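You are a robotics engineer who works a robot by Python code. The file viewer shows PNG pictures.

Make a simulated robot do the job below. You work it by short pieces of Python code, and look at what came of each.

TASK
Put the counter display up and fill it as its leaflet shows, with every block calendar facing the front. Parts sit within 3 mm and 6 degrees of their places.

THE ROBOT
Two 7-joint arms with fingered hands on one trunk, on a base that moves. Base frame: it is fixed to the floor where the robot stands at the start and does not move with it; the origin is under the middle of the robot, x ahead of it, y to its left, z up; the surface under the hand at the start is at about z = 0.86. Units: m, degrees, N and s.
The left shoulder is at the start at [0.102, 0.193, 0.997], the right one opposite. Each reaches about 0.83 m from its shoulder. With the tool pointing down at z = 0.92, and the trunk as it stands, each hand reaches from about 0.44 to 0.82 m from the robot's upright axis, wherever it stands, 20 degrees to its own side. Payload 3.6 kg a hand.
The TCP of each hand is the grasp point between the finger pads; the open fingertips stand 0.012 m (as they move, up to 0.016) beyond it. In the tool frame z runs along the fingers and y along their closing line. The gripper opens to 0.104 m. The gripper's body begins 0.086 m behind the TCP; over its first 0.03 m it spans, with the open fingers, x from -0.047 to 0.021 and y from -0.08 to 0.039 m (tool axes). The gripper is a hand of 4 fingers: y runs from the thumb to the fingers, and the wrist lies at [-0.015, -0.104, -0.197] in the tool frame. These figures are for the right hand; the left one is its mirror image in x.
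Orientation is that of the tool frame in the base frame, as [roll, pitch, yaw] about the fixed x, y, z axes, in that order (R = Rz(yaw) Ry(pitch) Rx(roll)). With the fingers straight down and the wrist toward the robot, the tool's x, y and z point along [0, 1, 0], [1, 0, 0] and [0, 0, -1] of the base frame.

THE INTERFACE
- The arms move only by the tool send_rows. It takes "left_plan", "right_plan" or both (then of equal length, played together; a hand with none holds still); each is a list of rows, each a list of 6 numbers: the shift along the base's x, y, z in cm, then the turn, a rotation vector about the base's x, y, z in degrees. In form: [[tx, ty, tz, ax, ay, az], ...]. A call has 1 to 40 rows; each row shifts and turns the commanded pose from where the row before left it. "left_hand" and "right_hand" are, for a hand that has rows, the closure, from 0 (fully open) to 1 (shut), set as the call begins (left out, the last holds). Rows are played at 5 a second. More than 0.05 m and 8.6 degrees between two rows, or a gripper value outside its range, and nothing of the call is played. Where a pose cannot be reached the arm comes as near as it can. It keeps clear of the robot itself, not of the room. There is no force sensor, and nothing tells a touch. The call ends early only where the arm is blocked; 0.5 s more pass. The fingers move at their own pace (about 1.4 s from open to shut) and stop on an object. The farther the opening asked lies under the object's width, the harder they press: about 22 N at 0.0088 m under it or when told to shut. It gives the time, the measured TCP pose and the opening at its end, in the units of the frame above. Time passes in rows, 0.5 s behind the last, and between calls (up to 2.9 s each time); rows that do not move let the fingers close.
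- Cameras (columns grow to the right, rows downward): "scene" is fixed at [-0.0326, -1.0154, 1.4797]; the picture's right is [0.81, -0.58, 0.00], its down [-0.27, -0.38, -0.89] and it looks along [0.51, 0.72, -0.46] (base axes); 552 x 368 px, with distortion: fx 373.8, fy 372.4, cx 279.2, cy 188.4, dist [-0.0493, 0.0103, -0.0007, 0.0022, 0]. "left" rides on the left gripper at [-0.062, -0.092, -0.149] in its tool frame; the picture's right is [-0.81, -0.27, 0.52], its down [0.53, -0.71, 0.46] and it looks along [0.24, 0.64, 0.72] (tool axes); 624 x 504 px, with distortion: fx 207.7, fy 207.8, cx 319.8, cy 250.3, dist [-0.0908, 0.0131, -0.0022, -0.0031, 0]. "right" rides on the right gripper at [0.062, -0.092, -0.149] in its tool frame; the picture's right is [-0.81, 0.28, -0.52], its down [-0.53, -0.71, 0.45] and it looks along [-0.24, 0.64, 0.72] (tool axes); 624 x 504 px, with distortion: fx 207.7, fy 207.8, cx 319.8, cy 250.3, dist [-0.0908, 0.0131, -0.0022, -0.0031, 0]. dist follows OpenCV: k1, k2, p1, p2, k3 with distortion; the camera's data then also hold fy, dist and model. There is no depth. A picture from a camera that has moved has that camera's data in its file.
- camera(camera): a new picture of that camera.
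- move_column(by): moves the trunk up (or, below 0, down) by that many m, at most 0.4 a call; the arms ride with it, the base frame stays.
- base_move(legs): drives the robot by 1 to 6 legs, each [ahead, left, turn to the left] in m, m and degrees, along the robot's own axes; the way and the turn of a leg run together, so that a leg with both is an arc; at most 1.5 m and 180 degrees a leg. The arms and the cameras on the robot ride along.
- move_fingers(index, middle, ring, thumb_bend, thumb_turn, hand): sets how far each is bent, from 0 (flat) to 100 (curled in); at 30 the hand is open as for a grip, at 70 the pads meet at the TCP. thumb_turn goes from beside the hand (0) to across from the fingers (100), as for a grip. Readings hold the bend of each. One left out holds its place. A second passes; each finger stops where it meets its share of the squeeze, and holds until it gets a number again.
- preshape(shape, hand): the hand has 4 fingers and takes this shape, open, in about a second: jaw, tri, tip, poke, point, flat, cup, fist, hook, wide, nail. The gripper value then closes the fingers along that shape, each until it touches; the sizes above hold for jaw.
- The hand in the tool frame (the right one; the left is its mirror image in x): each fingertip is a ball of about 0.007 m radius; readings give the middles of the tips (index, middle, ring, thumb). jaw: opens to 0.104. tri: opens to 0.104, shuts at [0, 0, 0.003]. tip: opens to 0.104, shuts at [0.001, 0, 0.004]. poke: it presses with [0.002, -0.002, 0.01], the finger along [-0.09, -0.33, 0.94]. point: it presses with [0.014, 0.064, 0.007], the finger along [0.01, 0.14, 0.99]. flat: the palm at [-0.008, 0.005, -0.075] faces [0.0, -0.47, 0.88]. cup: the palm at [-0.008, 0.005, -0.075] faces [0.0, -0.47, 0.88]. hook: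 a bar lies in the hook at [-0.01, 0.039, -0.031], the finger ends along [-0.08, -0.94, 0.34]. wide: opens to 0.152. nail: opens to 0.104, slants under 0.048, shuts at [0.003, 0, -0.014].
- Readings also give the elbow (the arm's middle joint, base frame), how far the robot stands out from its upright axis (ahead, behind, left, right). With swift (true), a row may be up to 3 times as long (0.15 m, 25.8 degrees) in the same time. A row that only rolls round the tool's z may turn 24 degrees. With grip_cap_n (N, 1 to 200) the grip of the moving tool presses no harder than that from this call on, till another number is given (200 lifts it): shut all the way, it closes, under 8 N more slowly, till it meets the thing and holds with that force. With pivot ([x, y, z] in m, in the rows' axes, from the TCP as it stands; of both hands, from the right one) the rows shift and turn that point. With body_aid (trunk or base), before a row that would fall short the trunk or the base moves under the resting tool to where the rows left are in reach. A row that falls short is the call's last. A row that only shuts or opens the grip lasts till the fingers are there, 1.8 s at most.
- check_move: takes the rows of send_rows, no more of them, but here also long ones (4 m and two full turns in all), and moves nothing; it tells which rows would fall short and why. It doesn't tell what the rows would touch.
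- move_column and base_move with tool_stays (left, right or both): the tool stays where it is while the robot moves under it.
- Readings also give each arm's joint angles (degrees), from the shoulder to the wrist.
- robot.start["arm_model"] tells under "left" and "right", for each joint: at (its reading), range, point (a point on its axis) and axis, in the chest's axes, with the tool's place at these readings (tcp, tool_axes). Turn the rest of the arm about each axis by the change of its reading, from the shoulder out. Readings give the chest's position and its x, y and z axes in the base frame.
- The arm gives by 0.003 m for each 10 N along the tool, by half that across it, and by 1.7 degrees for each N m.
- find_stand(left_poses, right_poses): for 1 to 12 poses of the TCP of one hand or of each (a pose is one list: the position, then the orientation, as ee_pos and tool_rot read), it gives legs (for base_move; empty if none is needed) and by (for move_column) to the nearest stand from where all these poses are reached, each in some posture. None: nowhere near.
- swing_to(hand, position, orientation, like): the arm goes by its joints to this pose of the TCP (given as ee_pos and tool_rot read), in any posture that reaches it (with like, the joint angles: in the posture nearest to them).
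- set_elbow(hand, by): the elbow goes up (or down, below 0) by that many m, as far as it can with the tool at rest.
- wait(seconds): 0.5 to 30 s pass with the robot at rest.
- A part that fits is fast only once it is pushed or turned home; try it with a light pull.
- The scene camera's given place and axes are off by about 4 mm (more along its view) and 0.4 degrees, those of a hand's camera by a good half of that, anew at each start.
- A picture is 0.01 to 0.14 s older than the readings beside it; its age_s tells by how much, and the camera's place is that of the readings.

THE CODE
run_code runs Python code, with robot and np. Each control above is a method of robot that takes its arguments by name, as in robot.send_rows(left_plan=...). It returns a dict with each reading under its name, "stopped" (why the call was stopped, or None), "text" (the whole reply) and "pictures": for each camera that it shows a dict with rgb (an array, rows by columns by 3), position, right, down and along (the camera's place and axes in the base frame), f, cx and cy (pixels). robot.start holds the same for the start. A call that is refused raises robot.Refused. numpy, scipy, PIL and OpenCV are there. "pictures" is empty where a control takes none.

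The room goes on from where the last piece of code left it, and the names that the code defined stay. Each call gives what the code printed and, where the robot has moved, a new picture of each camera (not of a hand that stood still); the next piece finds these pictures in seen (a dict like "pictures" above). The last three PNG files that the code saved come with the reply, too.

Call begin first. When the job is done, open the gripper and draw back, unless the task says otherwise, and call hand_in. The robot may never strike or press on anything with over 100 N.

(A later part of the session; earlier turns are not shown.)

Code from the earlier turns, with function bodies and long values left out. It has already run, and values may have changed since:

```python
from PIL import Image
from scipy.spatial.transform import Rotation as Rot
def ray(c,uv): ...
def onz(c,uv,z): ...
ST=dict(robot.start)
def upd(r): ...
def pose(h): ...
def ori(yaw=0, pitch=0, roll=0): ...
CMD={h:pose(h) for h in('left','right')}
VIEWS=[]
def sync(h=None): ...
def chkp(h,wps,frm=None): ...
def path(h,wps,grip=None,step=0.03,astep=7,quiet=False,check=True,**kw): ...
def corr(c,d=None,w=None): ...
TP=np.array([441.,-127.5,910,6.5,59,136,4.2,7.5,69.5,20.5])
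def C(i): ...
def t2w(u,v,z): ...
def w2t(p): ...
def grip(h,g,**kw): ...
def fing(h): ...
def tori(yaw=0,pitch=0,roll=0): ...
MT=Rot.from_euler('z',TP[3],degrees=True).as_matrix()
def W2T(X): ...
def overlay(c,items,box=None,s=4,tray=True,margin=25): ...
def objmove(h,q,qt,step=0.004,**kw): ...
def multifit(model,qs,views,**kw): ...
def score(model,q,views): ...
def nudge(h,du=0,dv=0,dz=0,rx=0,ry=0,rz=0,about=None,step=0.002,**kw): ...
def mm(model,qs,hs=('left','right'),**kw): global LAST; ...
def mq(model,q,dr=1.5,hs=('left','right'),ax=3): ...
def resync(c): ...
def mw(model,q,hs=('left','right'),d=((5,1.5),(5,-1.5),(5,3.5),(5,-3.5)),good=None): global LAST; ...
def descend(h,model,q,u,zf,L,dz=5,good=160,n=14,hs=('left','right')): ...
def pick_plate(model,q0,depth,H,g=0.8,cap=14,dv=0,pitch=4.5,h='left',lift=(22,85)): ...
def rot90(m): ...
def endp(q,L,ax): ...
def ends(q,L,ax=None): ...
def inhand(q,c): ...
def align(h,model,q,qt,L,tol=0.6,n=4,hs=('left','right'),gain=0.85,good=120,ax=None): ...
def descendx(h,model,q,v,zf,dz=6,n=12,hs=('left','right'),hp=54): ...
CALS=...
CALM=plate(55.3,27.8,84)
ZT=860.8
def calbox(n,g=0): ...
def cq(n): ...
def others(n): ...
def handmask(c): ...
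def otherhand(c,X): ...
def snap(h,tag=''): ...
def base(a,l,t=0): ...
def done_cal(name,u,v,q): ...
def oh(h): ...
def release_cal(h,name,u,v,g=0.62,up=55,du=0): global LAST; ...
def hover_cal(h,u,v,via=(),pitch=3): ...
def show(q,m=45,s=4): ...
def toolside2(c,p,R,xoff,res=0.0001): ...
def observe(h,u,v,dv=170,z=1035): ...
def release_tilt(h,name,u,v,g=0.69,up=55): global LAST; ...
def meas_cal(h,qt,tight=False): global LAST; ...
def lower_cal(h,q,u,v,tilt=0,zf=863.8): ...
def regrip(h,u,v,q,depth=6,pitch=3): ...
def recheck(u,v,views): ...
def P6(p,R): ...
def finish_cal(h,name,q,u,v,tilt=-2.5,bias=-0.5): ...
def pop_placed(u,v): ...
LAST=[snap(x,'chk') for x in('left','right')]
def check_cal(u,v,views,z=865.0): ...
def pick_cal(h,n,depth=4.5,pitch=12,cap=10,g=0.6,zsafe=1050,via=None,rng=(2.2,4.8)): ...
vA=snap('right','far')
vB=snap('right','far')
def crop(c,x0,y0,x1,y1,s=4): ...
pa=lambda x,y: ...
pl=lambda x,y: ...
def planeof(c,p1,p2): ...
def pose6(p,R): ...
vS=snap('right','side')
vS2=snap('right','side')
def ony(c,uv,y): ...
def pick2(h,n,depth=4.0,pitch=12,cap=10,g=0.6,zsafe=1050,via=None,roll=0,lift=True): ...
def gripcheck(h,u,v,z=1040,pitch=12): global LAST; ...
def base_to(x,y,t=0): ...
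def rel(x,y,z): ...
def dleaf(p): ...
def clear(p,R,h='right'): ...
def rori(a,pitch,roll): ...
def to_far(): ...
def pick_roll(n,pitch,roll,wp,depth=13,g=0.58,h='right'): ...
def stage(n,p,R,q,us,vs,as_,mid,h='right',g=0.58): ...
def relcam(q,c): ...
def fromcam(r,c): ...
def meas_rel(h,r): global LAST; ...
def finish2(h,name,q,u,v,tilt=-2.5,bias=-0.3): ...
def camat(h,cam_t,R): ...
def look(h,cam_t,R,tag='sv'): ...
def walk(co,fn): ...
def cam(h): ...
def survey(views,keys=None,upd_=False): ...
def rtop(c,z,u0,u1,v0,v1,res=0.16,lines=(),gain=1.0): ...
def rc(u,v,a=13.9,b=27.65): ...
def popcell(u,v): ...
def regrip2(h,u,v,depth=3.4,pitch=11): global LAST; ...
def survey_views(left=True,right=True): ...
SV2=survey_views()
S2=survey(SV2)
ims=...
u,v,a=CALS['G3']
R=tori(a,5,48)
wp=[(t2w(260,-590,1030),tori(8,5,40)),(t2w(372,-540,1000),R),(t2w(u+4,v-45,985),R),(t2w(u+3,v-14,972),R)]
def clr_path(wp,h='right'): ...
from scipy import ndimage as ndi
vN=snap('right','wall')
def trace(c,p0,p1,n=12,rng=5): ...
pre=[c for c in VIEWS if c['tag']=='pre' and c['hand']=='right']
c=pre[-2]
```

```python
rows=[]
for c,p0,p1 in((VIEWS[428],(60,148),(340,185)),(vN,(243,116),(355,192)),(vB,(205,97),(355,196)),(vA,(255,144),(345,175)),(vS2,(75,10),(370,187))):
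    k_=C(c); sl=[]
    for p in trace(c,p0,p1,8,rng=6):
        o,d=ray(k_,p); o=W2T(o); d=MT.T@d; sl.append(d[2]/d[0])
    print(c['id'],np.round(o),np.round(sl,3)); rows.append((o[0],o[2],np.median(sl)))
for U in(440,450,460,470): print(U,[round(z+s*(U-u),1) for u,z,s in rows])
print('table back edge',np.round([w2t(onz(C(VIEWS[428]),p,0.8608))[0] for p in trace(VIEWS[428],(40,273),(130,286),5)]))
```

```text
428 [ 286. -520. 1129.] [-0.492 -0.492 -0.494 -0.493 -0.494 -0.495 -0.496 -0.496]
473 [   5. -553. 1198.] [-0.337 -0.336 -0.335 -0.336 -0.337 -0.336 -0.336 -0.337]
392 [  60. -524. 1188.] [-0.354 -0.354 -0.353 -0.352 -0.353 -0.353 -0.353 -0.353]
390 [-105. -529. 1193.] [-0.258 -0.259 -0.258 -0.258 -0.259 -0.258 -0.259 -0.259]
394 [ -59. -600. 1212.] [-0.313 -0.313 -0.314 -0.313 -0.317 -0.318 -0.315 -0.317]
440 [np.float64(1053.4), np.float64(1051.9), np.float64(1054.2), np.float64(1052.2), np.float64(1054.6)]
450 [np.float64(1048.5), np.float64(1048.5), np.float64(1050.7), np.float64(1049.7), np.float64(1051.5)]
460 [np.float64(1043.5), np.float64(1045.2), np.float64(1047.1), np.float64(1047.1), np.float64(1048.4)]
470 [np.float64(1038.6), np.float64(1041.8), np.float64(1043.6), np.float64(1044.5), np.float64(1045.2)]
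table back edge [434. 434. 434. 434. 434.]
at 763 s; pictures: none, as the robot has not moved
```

```python
def clear(p,R,h='right'):
    s=1 if h=='right' else -1
    P=dict(cam=[s*.062,-.092,-.149],wrist=[-s*.015,-.104,-.197],thumb=[s*.021,-.08,-.1],pip=[-s*.018,.055,-.035],pip1=[s*.018,.055,-.035],ring=[-s*.040,.041,-.03],tip=[-s*.016,.036,.004],low=[-s*.047,-.08,-.1],low2=[-s*.047,.039,-.086])
    return {k:(int(dleaf(p+R.apply(x))),int(445-w2t(p+R.apply(x))[0]),int(w2t(p+R.apply(x))[2])) for k,x in P.items()}
u,v,a=CALS['G3']
for yaw,pitch,roll in((14.7,12,50),(14.7,20,55),(8,12,55),(8,12,60),(5,12,60),(8,15,65),(0,5,55),(0,10,60)):
    R=tori(yaw,pitch,roll); p=t2w(u,v,932)-R.apply([0,0,0.004]); c=clear(p,R)
    n_=Rot.from_euler('z',TP[3]+a,degrees=True).inv().apply(R.apply([0,1,0]))
    print(yaw,pitch,roll,'leaf',min((x[0],k_) for k_,x in c.items()),'wrist',c['wrist'],'wall',min((x[1],k_) for k_,x in c.items()),'low',min((x[2],k_) for k_,x in c.items()),'closing',np.round(np.degrees(np.arcsin(n_[1:]))),chkp('right',[(p+[0,0,0.05],R),(p,R)])[:40])
```

```text
14.7 12 50 leaf (73, 'cam') wrist (157, 160, 1032) wall (1, 'pip') low (924, 'tip') closing [-9.  8.] every row is in reach
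14.7 20 55 leaf (70, 'cam') wrist (151, 185, 1007) wall (7, 'pip') low (925, 'ring') closing [-16.  11.] every row is in reach
8 12 55 leaf (70, 'cam') wrist (149, 179, 1020) wall (6, 'pip') low (923, 'ring') closing [-16.   7.] every row is in reach
8 12 60 leaf (81, 'cam') wrist (159, 178, 1006) wall (5, 'pip') low (918, 'ring') closing [-17.   6.] every row is in reach
5 12 60 leaf (74, 'cam') wrist (150, 187, 1006) wall (8, 'pip') low (918, 'ring') closing [-20.   6.] every row is in reach
8 15 65 leaf (85, 'cam') wrist (160, 187, 989) wall (8, 'pip') low (914, 'ring') closing [-20.   6.] every row is in reach
0 5 55 leaf (66, 'cam') wrist (143, 179, 1029) wall (6, 'pip') low (920, 'ring') closing [-19.   3.] every row is in reach
0 10 60 leaf (66, 'cam') wrist (140, 195, 1008) wall (10, 'pip') low (917, 'ring') closing [-23.   5.] every row is in reach
at 763 s; pictures: scene
```

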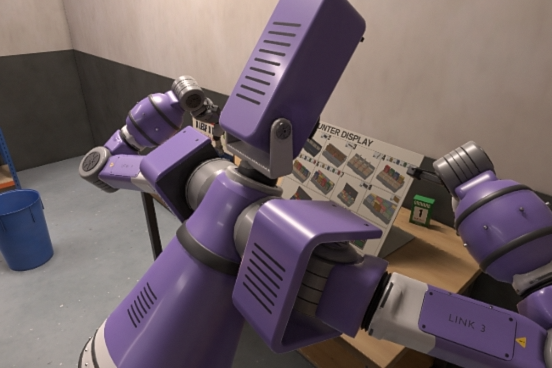

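```python
c=VIEWS[428]; print(c['w']); crop(c,290,180,420,350,6).save('a.png')
def ontoolx(c,uv,x):
    k_=corr(c); o,d=ray(k_,uv); o=c['Rt'].inv().apply(o-c['tcp']); d=c['Rt'].inv().apply(d); return np.round((o+d*(x-o[0])/d[0])*1e3,1)
for nm,uv,x in(('tip',(316,264),0.009),('dip',(320,249),0.016),('pip',(334,232),0.017),('pip out',(329,229),0.017),('mcp',(366,205),0.018)):
    print(nm,ontoolx(c,uv,x),ontoolx(c,uv,x+0.003))
g=[c for c in VIEWS if c['tag']=='gc']; cr,cl=g[-2],g[-1]
crop(cl,460,60,624,320,4).save('b.png')
```

```text
0.0406
tip [ 9.  29.6  3.8] [12.  22.8 -4.8]
dip [ 16.   34.4 -12. ] [ 19.   26.3 -20.9]
pip [ 17.   40.  -33.8] [ 20.   31.4 -41.4]
pip out [ 17.   56.4 -18.7] [ 20.   46.7 -27.4]
mcp [ 18.   33.5 -77. ] [ 21.   25.1 -81.9]
at 763 s; pictures: a.png, b.png
```

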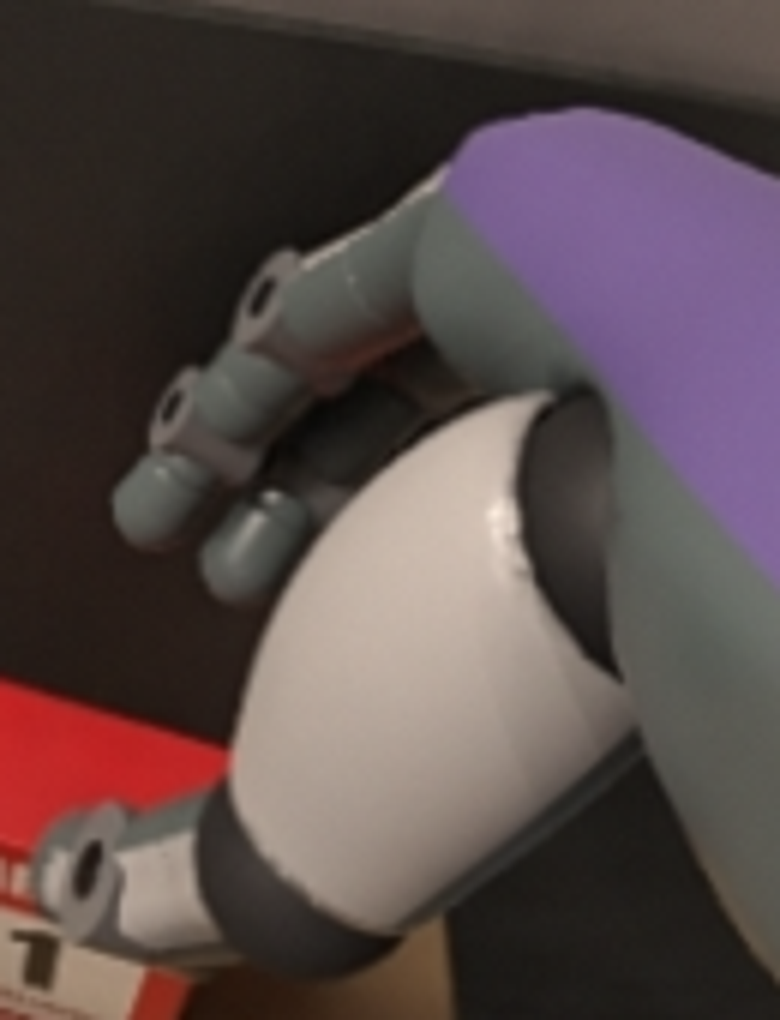

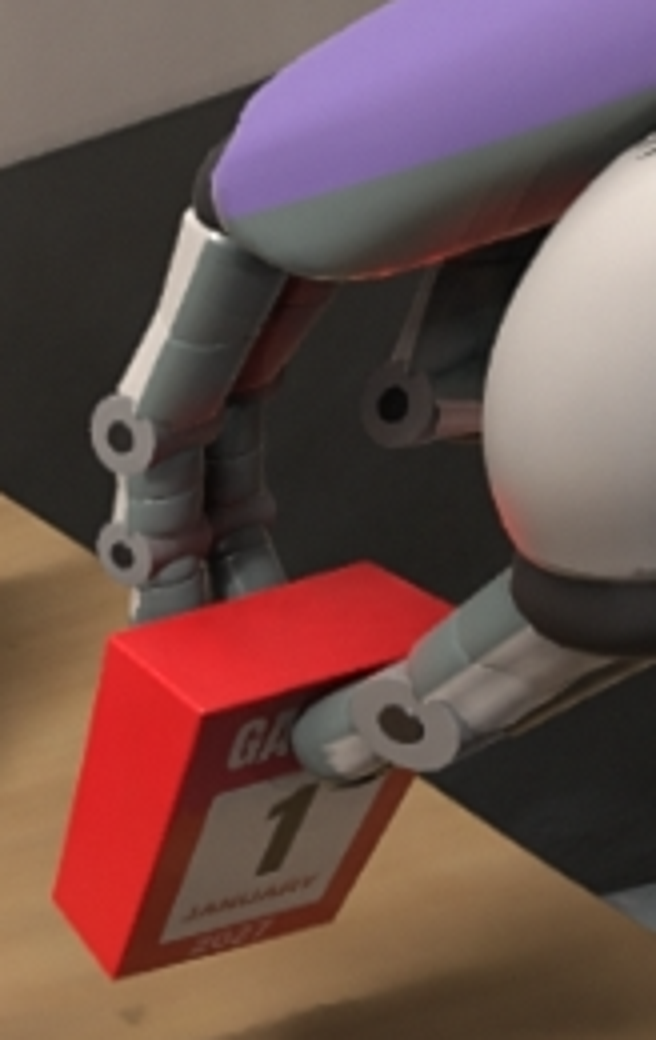

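```python
RG=tori(8,12,58); grip('right',0.6)
path('right',[(t2w(260,-590,1030),tori(5,10,40)),(t2w(355,-530,1005),RG)],step=0.02); print(ST['right_elbow'])
path('right',[(t2w(370,-450,990),RG)],step=0.015); print(ST['right_elbow'])
```

```text
right at [ 0.8567 -0.615   1.0059] [168.6, -58.0, 104.2] err mm [-1.8 -1.4  0.9] deg [-0.1  0.3  0.1] w 0.0397 j [ 87  32 -38  71  92 -50  24]
[0.4872, -0.8714, 1.0123]
right at [ 0.8612 -0.5343  0.9915] [168.8, -57.9, 103.9] err mm [-3.  -1.9  1.5] deg [-0.2  0.4 -0. ] w 0.0397 j [ 88  25 -44  72  83 -43  33]
[0.5034, -0.8308, 1.0051]
at 769 s; pictures: scene, right
```

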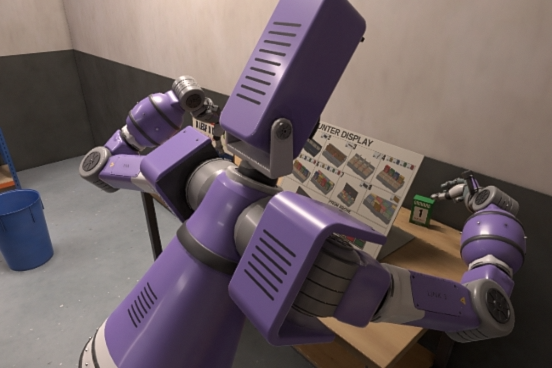

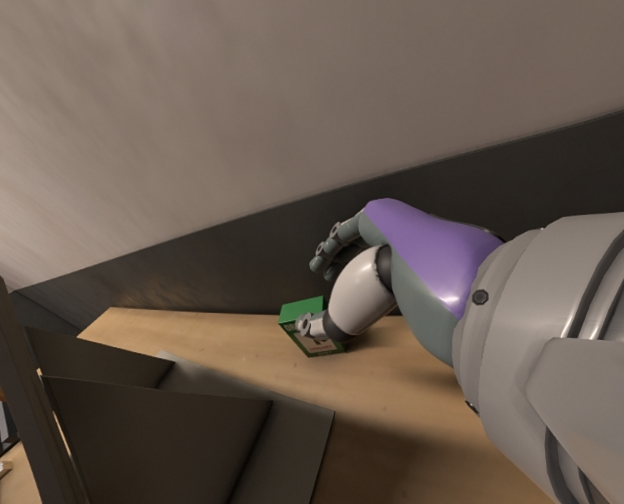

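```python
c=snap('right','pre'); q=multifit(CALM,[cq('G3')+d for d in(np.zeros(6),[2,0,0,0,0,0],[-2,0,0,0,0,0])],[c],its=(3,2,1.5),prior=(2,2,0.3,0.1,0.1,2),usetray=False,occ=others('G3')); resync(c)
assert np.abs(q[:2]-CALS['G3'][:2]).max()<4
qG=q; pG=t2w(q[0]+0.3,q[1],ZT+84-17)-RG.apply([0,0,0.004])
path('right',[(pG+[0,0,0.042],RG,0.01)],quiet=True); print(np.round(w2t(pose('right')[0]),1),np.round(w2t(pG),1))
c=snap('right','pre'); resync(c)
path('right',[(pG,RG,0.006)]); print(ST['right_elbow'])
```

```text
best [ 384.47 -403.64  860.71    0.01   -0.01   14.07] score 24.98
[ 385.2 -407.8  971.2] [ 384.4 -407.   929.9]
right at [ 0.871  -0.4875  0.9317] [167.7, -58.0, 104.4] err mm [-2.6  0.6  1.8] deg [ 0.  -0.2 -0.5] w 0.0412 j [ 85  16 -44  62  81 -37  25]
[0.5059, -0.7867, 0.9805]
at 772 s; pictures: scene, right
```

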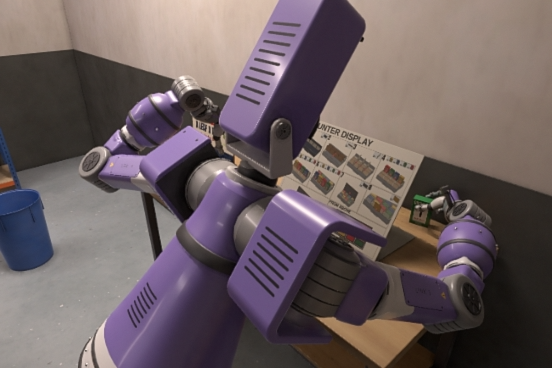

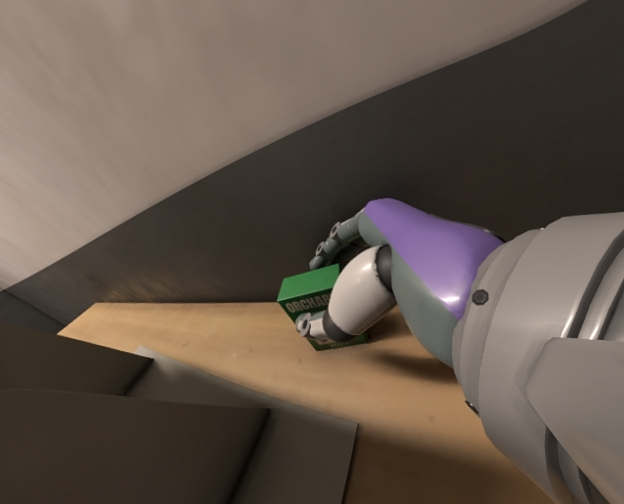

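```python
nudge('right',du=3,dv=2,step=0.002); print(np.round(w2t(pose('right')[0]),1))
grip('right',1.0,grip_cap_n=12); fing('right'); zG=w2t(pose('right')[0])[2]; c0=snap('right','g')
nudge('right',dz=12,step=0.003); fing('right'); c1=snap('right','g')
Image.fromarray(np.hstack([np.array(crop(x,250,220,410,380,4)) for x in(c0,c1)])).save('a.png')
```

```text
[ 384.  -405.4  931.5]
right tri w 0.0237 [63.0, 61.0, 95.0, 58.0, 100.0] [[0.0091, 0.0142, 0.0042], [-0.009, 0.0189, 0.0044], [-0.0249, -0.0064, -0.0562], [-0.001, -0.0265, 0.0041]]
right tri w 0.0223 [63.0, 63.0, 100.0, 59.0, 100.0] [[0.0089, 0.0161, 0.0046], [-0.0089, 0.0168, 0.0033], [-0.025, -0.0048, -0.0646], [0.0002, -0.0226, 0.0029]]
at 776 s; pictures: scene, right, a.png
```

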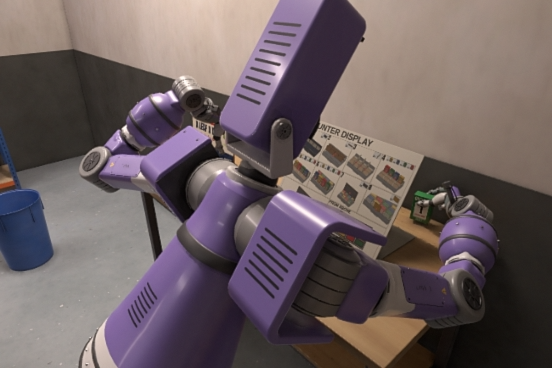

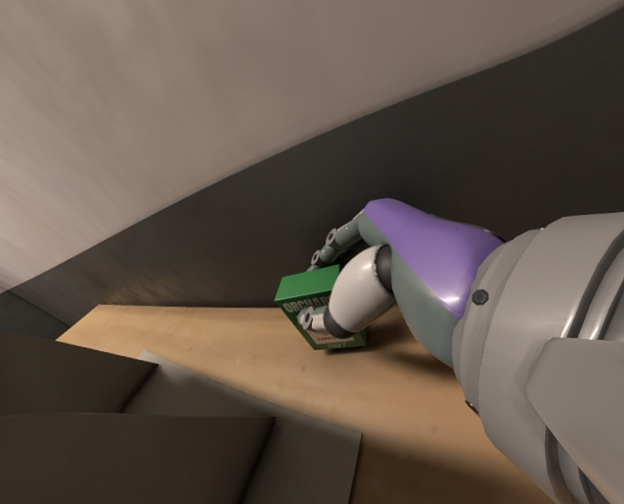

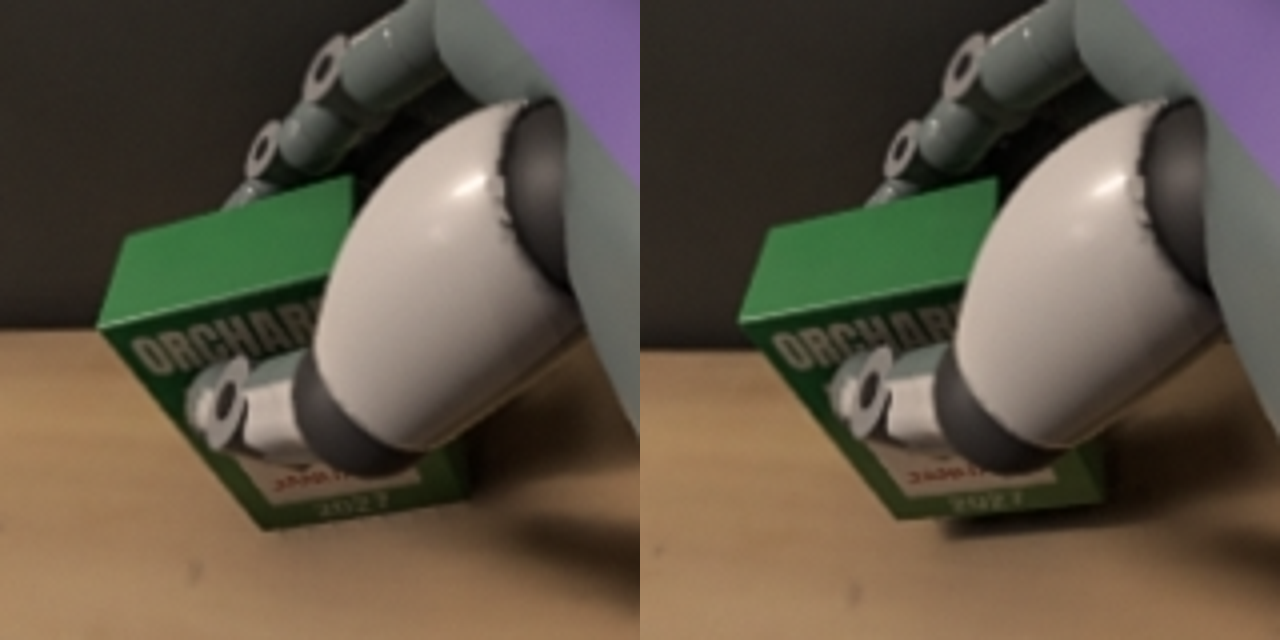

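```python
p_=w2t(CMD['right'][0])
wp=[(t2w(p_[0]-10,p_[1]-60,965),RG),(t2w(355,-548,970),RG),(t2w(215,-548,965),tori(3,12,58))]
clr_path(wp)
path('right',wp,step=0.015); print(ST['right_elbow']); fing('right')
c=snap('right','g'); pt=w2t(pose('right')[0])
q=multifit(CALM,[np.array([pt[0]+a,pt[1]+4,pt[2]-71,0,b,y]) for a,b in((0,0),(5,-4),(-5,4)) for y in(0,5,10)],[c],its=(5,3,2,1.5),prior=(3,3,1.5,2,3,5),usetray=False)
overlay(c,[(CALM,q)],s=4,margin=40).save('a.png'); print(pt)
```

```text
(86, 'cam') (7, 'pip') | (99, 'cam') (9, 'pip') | (112, 'cam') (12, 'pip') | (124, 'thumb') (14, 'pip') | 
(139, 'thumb') (20, 'pip') | (156, 'thumb') (26, 'pip') | (174, 'thumb') (31, 'pip') | (193, 'thumb') (37, 'pip') | 
(187, 'thumb') (73, 'pip') | (181, 'tip') (109, 'pip') | (162, 'tip') (145, 'pip') | (146, 'tip') (181, 'pip') | 
every row is in reach
right at [ 0.7201 -0.6455  0.9631] [168.0, -57.9, 100.0] err mm [-1.4  2.1 -1.9] deg [-0.1 -0.   0.4] w 0.0223 j [ 62  57 -34 111  81 -34  48]
[0.3643, -0.97, 0.9971]
right tri w 0.0223 [63.0, 63.0, 100.0, 59.0, 100.0] [[0.0089, 0.0161, 0.0046], [-0.0081, 0.0161, 0.003], [-0.025, -0.0048, -0.0646], [0.0002, -0.0226, 0.0029]]
best [ 213.82 -543.69  894.78   -0.2    -0.58    4.46] score 49.73
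[ 213.8502 -545.742   963.1   ]
at 780 s; pictures: scene, right, a.png
```

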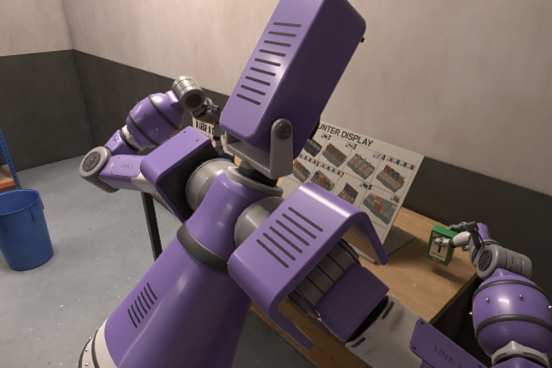

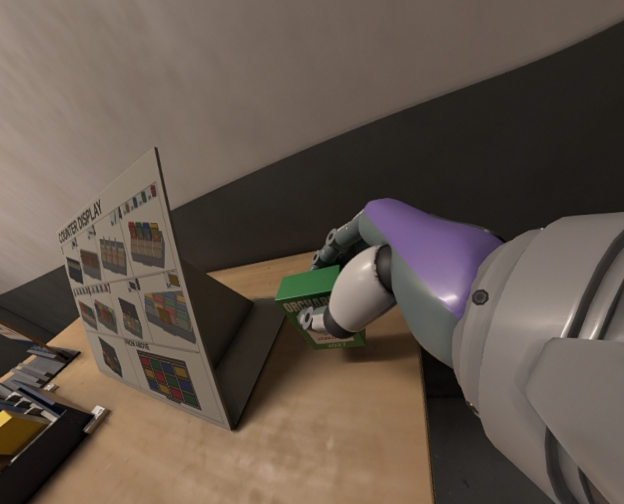

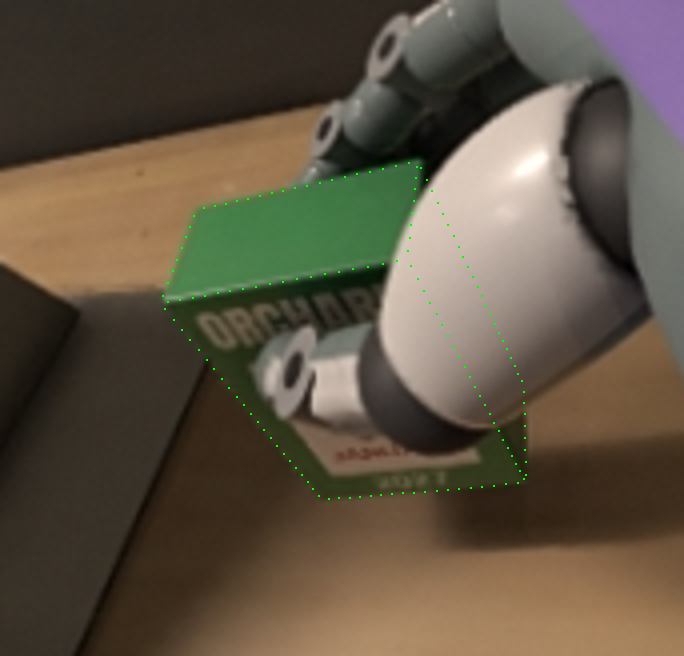

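```python
sync(); pt=w2t(pose('right')[0])
path('right',[(t2w(pt[0],pt[1],zG+7),None,0.008)],quiet=True); z_=w2t(pose('right')[0])[2]; nudge('right',dz=zG-0.8-z_,step=0.002); print(np.round(w2t(pose('right')[0]),1),zG)
grip('right',0.6)
path('right',[(CMD['right'][0]+[0,0,0.045],None,0.006),(t2w(205,-565,1025),tori(4,12,10),0.015)],quiet=True)
CALS['G3']=[q[0],q[1],q[5]]; c=snap('right','staged')
q=multifit(CALM,[cq('G3')+d for d in(np.zeros(6),[3,0,0,0,0,0],[-3,0,0,0,0,0],[0,3,0,0,0,0],[0,-3,0,0,0,0])],[c],its=(4,3,2,1.5),prior=(3,3,0.3,0.1,0.1,3),usetray=False)
CALS['G3']=[q[0],q[1],q[5]]; overlay(c,[(CALM,q)],s=4,margin=40).save('a.png')
print(clear(t2w(q[0],q[1],940),tori(q[5],12)))
```

```text
[ 214.9 -548.5  928.6] 929.8
best [ 213.31 -543.74  860.82   -0.      0.04    5.29] score 63.28
{'cam': (144, 357, 1066), 'wrist': (216, 372, 1111), 'thumb': (133, 332, 1021), 'pip': (142, 183, 985), 'pip1': (109, 187, 985), 'ring': (161, 194, 977), 'tip': (147, 194, 943), 'low': (188, 325, 1021), 'low2': (159, 207, 1032)}
at 788 s; pictures: scene, right, a.png
```

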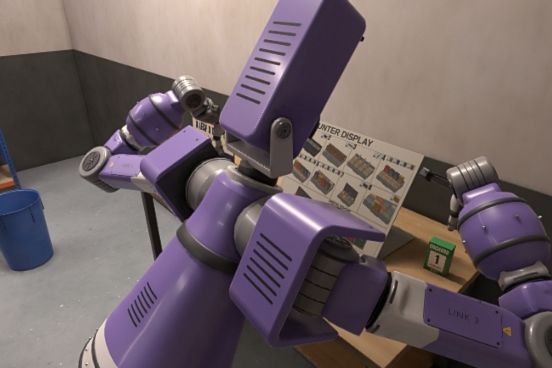

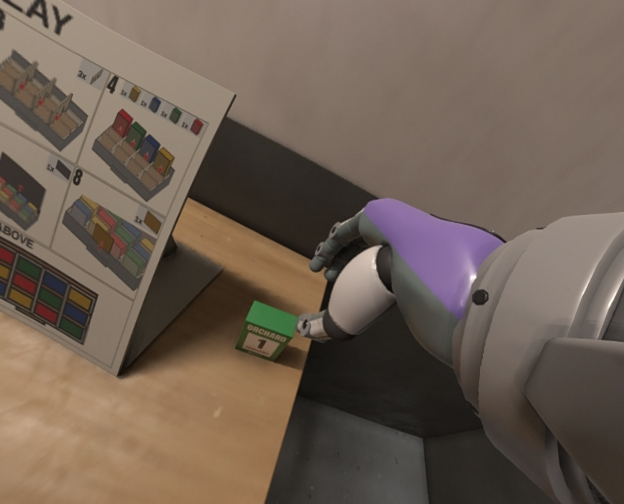

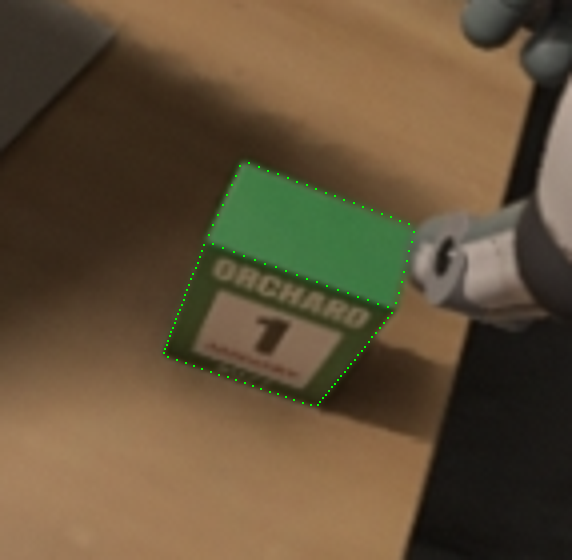

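```python
pick2('right','G3',depth=4.0)
path('right',[(t2w(160,-550,1050),tori(0,12),0.015)],quiet=True)
base_to(-0.01,-0.47)
path('left',[(rel(0.47,0.30,1.07),ori(10,10))],quiet=True)
q,d=gripcheck('right',0,-440)
```

```text
best [ 213.8  -544.56  860.8    -0.01    0.02    5.3 ] score 68.96
tcp [ 215.8 -544.1  940.3] aim [ 214.6 -544.5  940.8]
right tri w 0.023 [61.0, 61.0, 100.0, 61.0, 100.0] [[0.0092, 0.019, 0.0044], [-0.0084, 0.0187, 0.004], [-0.0253, -0.0051, -0.0656], [0.0008, -0.0199, 0.003]]
right tri w 0.023 [61.0, 61.0, 100.0, 61.0, 100.0] [[0.0092, 0.019, 0.0044], [-0.0084, 0.0187, 0.004], [-0.0253, -0.0051, -0.0656], [0.0008, -0.0199, 0.003]]
base [-0.0116, -0.4658, -0.0] L [-162.  138. 1070.] R [ -12. -471. 1051.]
best [   3.41 -442.69  958.74   -1.56   -1.78   -0.41] score 141.94
  in hand [ -2.  -12.6  81.3] yaw,rx,ry [-0.44 -1.42 10.27]
  depth 1.7
at 804 s; pictures: scene, right, left, a.png
```

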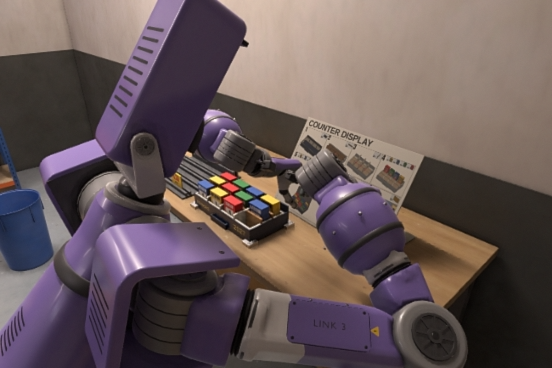

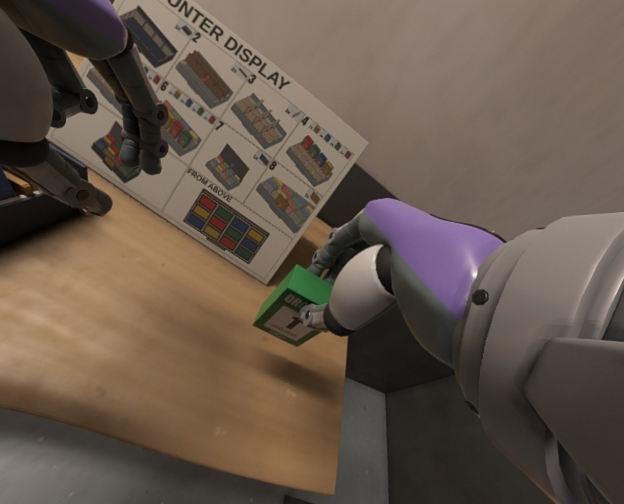

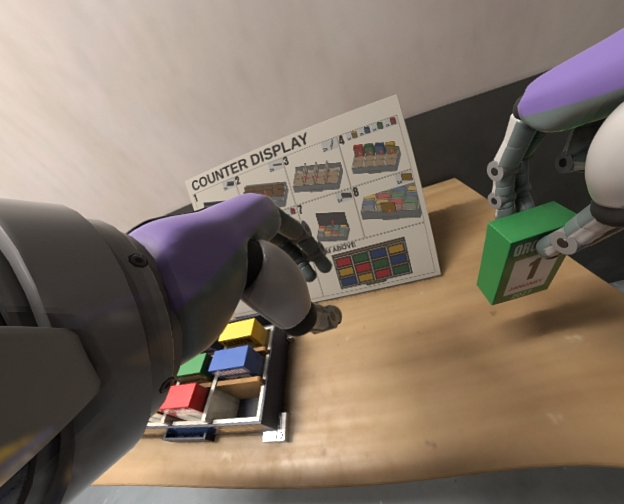

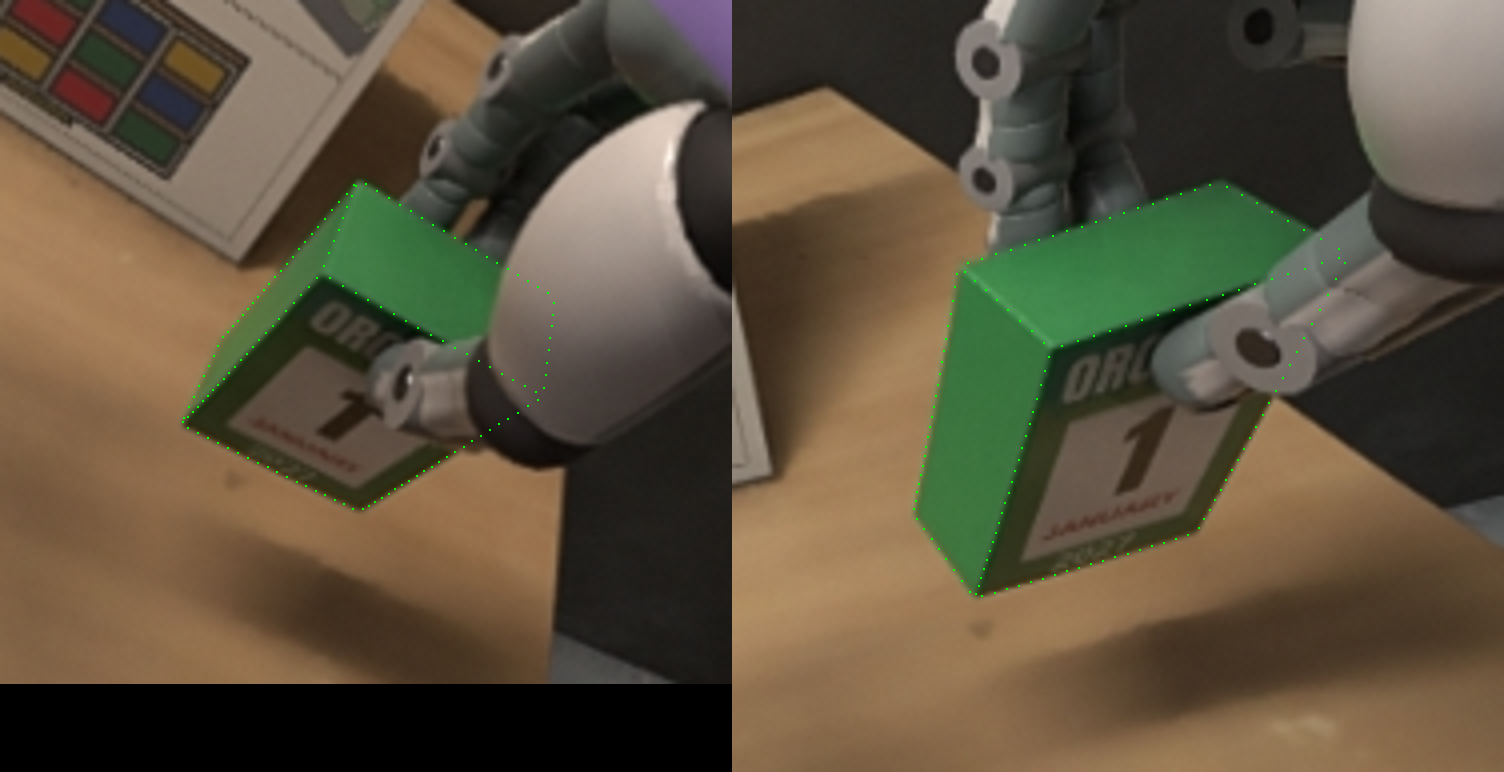

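```python
cA_=LAST[0]; upd(robot.wait(seconds=4)); cB_=snap('right','gc')
a0=cA_['rgb'][255:350,245:345].astype(float); a1=cB_['rgb'][255:350,245:345].astype(float)
import cv2
print(cv2.phaseCorrelate(a0[...,1]-a0[...,0],a1[...,1]-a1[...,0]))
Image.fromarray(np.hstack([np.array(crop(x,245,255,345,350,6)) for x in(cA_,cB_)])).save('a.png'); fing('right')
```

```text
((-0.006230243776066402, -0.6327915967955065), 0.5934771644507926)
right tri w 0.0225 [62.0, 61.0, 100.0, 61.0, 100.0] [[0.0094, 0.0182, 0.0039], [-0.0088, 0.019, 0.0043], [-0.0234, -0.004, -0.0659], [0.0, -0.0205, 0.0028]]
at 808 s; pictures: scene, a.png
```

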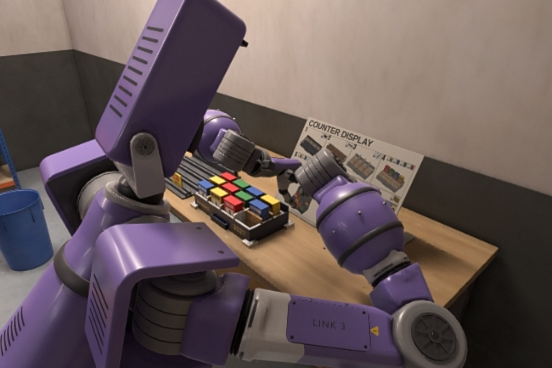

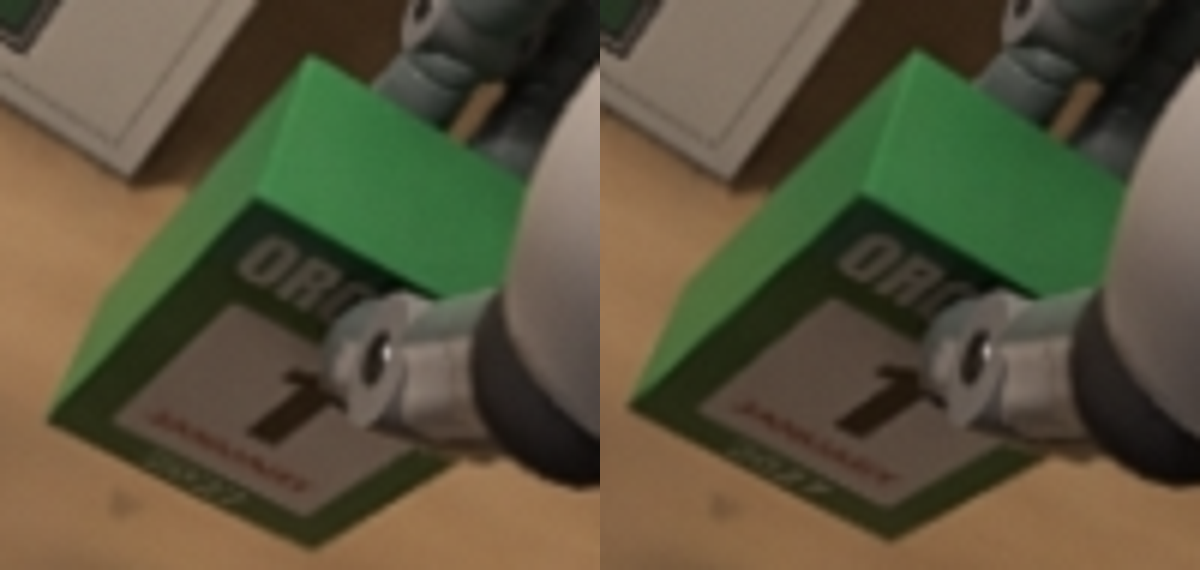

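```python
def fit2(h,q0):
    global LAST
    LAST=[snap(x,'gc') for x in(h,oh(h))]
    q=multifit(CALM,[q0+d for d in(np.zeros(6),[0,0,2,0,0,0],[0,0,-2,0,0,0],[2,0,0,0,-2,0])],LAST,its=(4,3,2,1.5),usetray=False)
    ih=inhand(q,LAST[0]); print('  depth',round(84-np.hypot(ih[1],ih[2]),1)); return q
q=fit2('right',q)
qt=np.array([0,-440,872,0,0,0.]); objmove('right',q,qt,step=0.012); q=fit2('right',qt)
qt=np.array([0,-440,860.5,0,0,0.]); objmove('right',q,qt,step=0.004); q=fit2('right',qt)
grip('right',0.64); nudge('right',dz=-1.6,step=0.002); grip('right',1.0,grip_cap_n=10); nudge('right',dz=10,step=0.003)
path('right',[(t2w(0,-440,1040),None,0.015)],quiet=True); q,d=gripcheck('right',0,-440)
```

```text
best [   3.19 -438.79  960.18    1.37   -1.93    0.17] score 139.21
  in hand [  2.2 -12.5  80.9] yaw,rx,ry [ 0.13  1.5  10.14]
  depth 2.1
best [  -0.64 -438.96  871.29    0.14   -0.01   -0.54] score 132.28
  in hand [  1.8 -12.3  80.9] yaw,rx,ry [-0.59  1.44  9.99]
  depth 2.1
best [  -0.81 -439.9   860.88    0.18    0.18   -0.19] score 129.61
  in hand [  1.7 -12.6  80.8] yaw,rx,ry [-0.86  1.39 10.11]
  depth 2.2
best [   4.18 -439.37  960.44    1.54   -1.68    0.42] score 137.08
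  in hand [  1.5 -11.1  79.4] yaw,rx,ry [ 0.33  1.6  10.16]
  depth 3.9
at 819 s; pictures: scene, a.png
```

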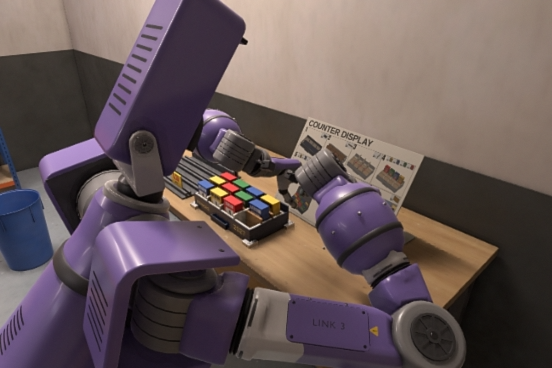

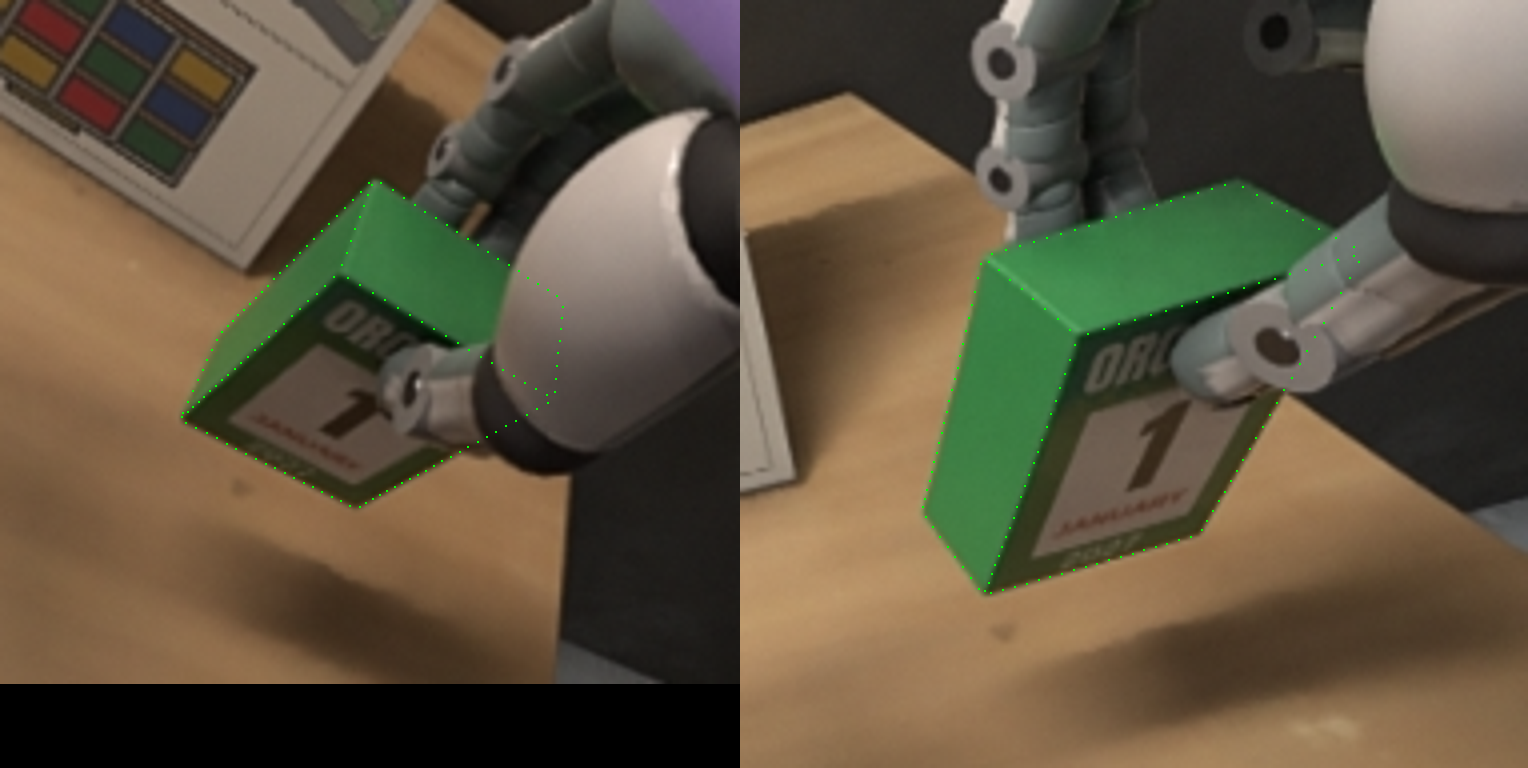

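```python
path('right',[(t2w(0,-440,1058),None,0.01)],quiet=True)
base_to(-0.075,-0.15); fing('right')
observe('left',-42,-105,dv=175)
q=hover_cal('right',-42,-105,pitch=12)
q=finish2('right','G3',q,-42,-105,tilt=-2.7,bias=-0.5)
```

```text
base [-0.0733, -0.1536, 0.1] L [ -28.   55. 1035.] R [ -27. -121. 1058.]
right tri w 0.0232 [61.0, 61.0, 100.0, 61.0, 100.0] [[0.0088, 0.019, 0.0039], [-0.009, 0.0189, 0.0044], [-0.0245, -0.004, -0.0652], [0.0001, -0.0201, 0.0028]]
best [ -36.45 -103.17  959.5     1.64   -2.67    0.05] score 128.61
  in hand [  1.8 -10.1  79.8] yaw,rx,ry [-0.11  1.78  9.17]
best [ -41.33 -104.92  929.47    0.2    -0.49    0.26] score 128.12
  in hand [  2.2 -10.5  79.4] yaw,rx,ry [0.17 1.93 9.29]
best [ -43.63 -104.34  905.13   -0.     -0.94   -0.64] score 101.12
  in hand [  2.3 -10.2  79.2] yaw,rx,ry [-0.35  2.11  9.13]
  rigid [ -43.9 -104.4  904.8   -0.2   -0.8   -0.1]
  rigid [ -42.8 -104.6  879.5    0.1   -2.8    0. ] fit [ -42.7 -104.7  879.5    0.2   -2.8   -0.1] score 65
  rigid [ -41.9 -104.7  865.9    0.    -2.9    0.2] fit [ -42.  -104.8  866.1    0.    -2.9    0.4] score 60
right tri w 0.0305 [59.0, 57.0, 100.0, 59.0, 100.0] [[0.0085, 0.0222, 0.0037], [-0.0092, 0.0228, 0.0036], [-0.0245, -0.004, -0.0652], [-0.001, -0.0233, 0.0031]]
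best [ -42.32 -104.51  865.04   -0.      0.      0.08] score 84.59
CELL -42 -105 off [-0.3  0.5  0.  -0.   0.   0.1]
best [   1.3  -104.83  865.08   -0.     -0.      0.68] score 73.4
CELL 0 -105 off [ 1.3  0.2  0.1 -0.  -0.   0.7]
at 834 s; pictures: scene, right, left, a.png
```

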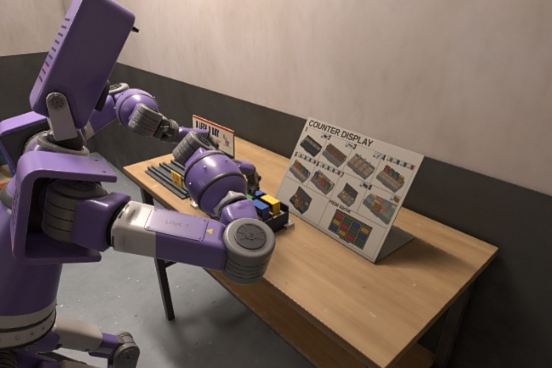

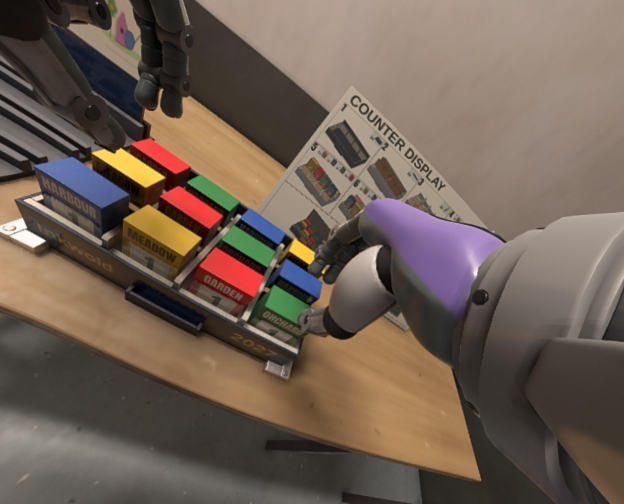

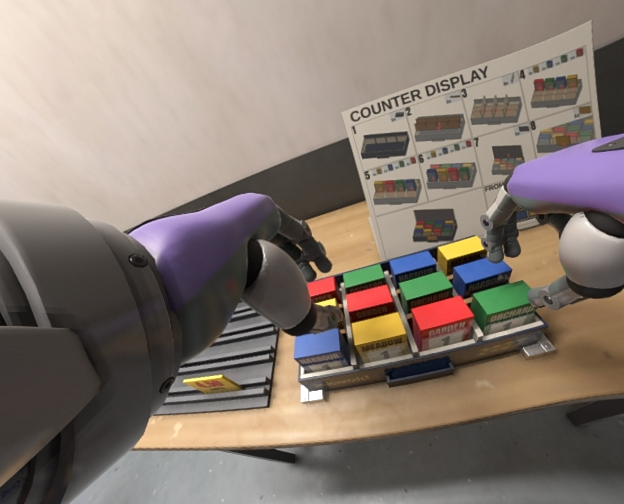

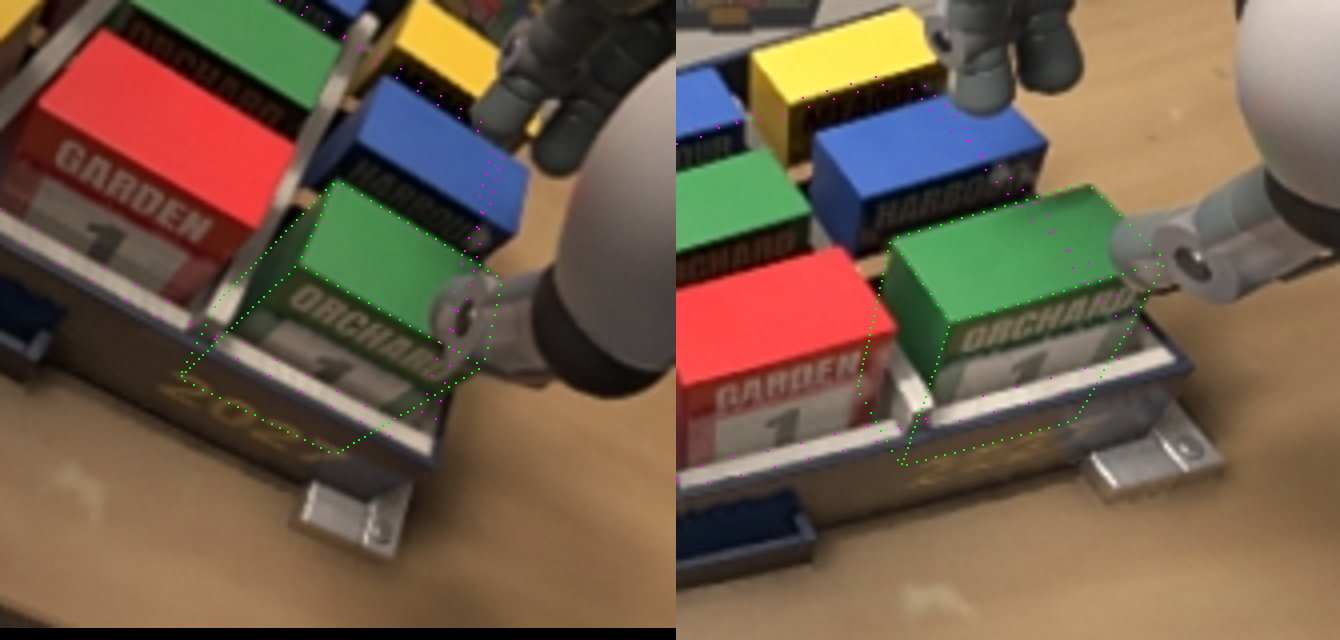

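```python
path('right',[(CMD['right'][0]+[0,0,0.04],None,0.02)],quiet=True)
base_to(-0.07,-0.10)
path('right',[(t2w(0,-330,1060),ori(0,12))],quiet=True)
SV3=[]
for cp,R in(((-72,-10,1150),tori(0,-20,0)),((-20,-30,1155),tori(0,-20,0)),((70,-30,1160),tori(0,-25,0)),((70,65,1160),tori(0,-25,0)),((-20,60,1155),tori(0,-20,0))):
    c=look('left',cp,R)
    if c is not None: SV3.append(c)
path('left',[(t2w(-8,130,1040),None,0.02),(t2w(-20,300,1060),ori(0,12))],quiet=True)
path('right',[(t2w(0,-200,1030),tori(0,0))],quiet=True)
for cp,R in(((-20,-90,1155),tori(0,-20,0)),((70,-90,1160),tori(0,-25,0)),((70,0,1160),tori(0,-25,0)),((-20,0,1155),tori(0,-20,0)),((-72,-10,1150),tori(0,-20,0))):
    c=look('right',cp,R)
    if c is not None: SV3.append(c)
S3=survey(SV3)
Image.fromarray(np.hstack([c['rgb'] for c in SV3[2:4]+SV3[6:7]])).save('a.png')
```

```text
base [-0.0759, -0.0988, 0.1] L [ -35.  122. 1034.] R [ -40.  -53. 1036.]
view 504 tcp [-37.  52. 979.]
view 505 tcp [ 15.  32. 984.]
view 506 tcp [ 90.  32. 986.]
view 507 tcp [ 90. 127. 986.]
view 508 tcp [ 15. 122. 984.]
view 509 tcp [  15. -152.  984.]
view 510 tcp [  90. -152.  986.]
view 511 tcp [ 90. -62. 986.]
view 512 tcp [ 15. -62. 984.]
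view 513 tcp [-37. -72. 979.]
Y1 (42, -105) now [  0.8   0.6 865.4  -0.3] |d| 1.0 was [ 0.7  0.9 -0.2]
B1 (42, -35) now [  0.3   0.7 865.   -1.4] |d| 0.8 was [ 0.5  0.9 -1.2]
G2 (42, 35) now [  0.7   0.2 864.7   0.1] |d| 0.7 was [0.6 0.1 0.1]
R2 (42, 105) now [  1.    0.1 864.6   0.6] |d| 1.0 was [ 1.  -0.   0.7]
B2 (0, -105) now [  0.5  -0.  865.6   0.3] |d| 0.5 was [1.3 0.2 0.7]
R1 (0, 35) now [  2.3   0.6 865.1  -0.5] |d| 2.4 was [ 2.2  0.7 -0.4]
Y2 (0, 105) now [  0.7   0.7 865.1   1.3] |d| 1.0 was [0.8 1.  1. ]
G1 (0, -35) now [ -0.2   0.2 865.2   1.4] |d| 0.3 was [-0.4  0.2  1.4]
B3 (-42, 105) now [ -1.7   1.2 864.6  -0.6] |d| 2.1 was [-1.8  1.4 -0.2]
Y3 (-42, 35) now [  0.7  -1.  865.3   0.5] |d| 1.2 was [ 0.7 -0.8  0.7]
R3 (-42, -35) now [  0.9  -1.6 865.2   0.8] |d| 1.8 was [ 1.  -1.4  1. ]
G3 (-42, -105) now [ -1.1   0.1 865.2  -0.3] |d| 1.1 was [-0.3  0.5  0.1]
at 854 s; pictures: scene, right, left, a.png
```

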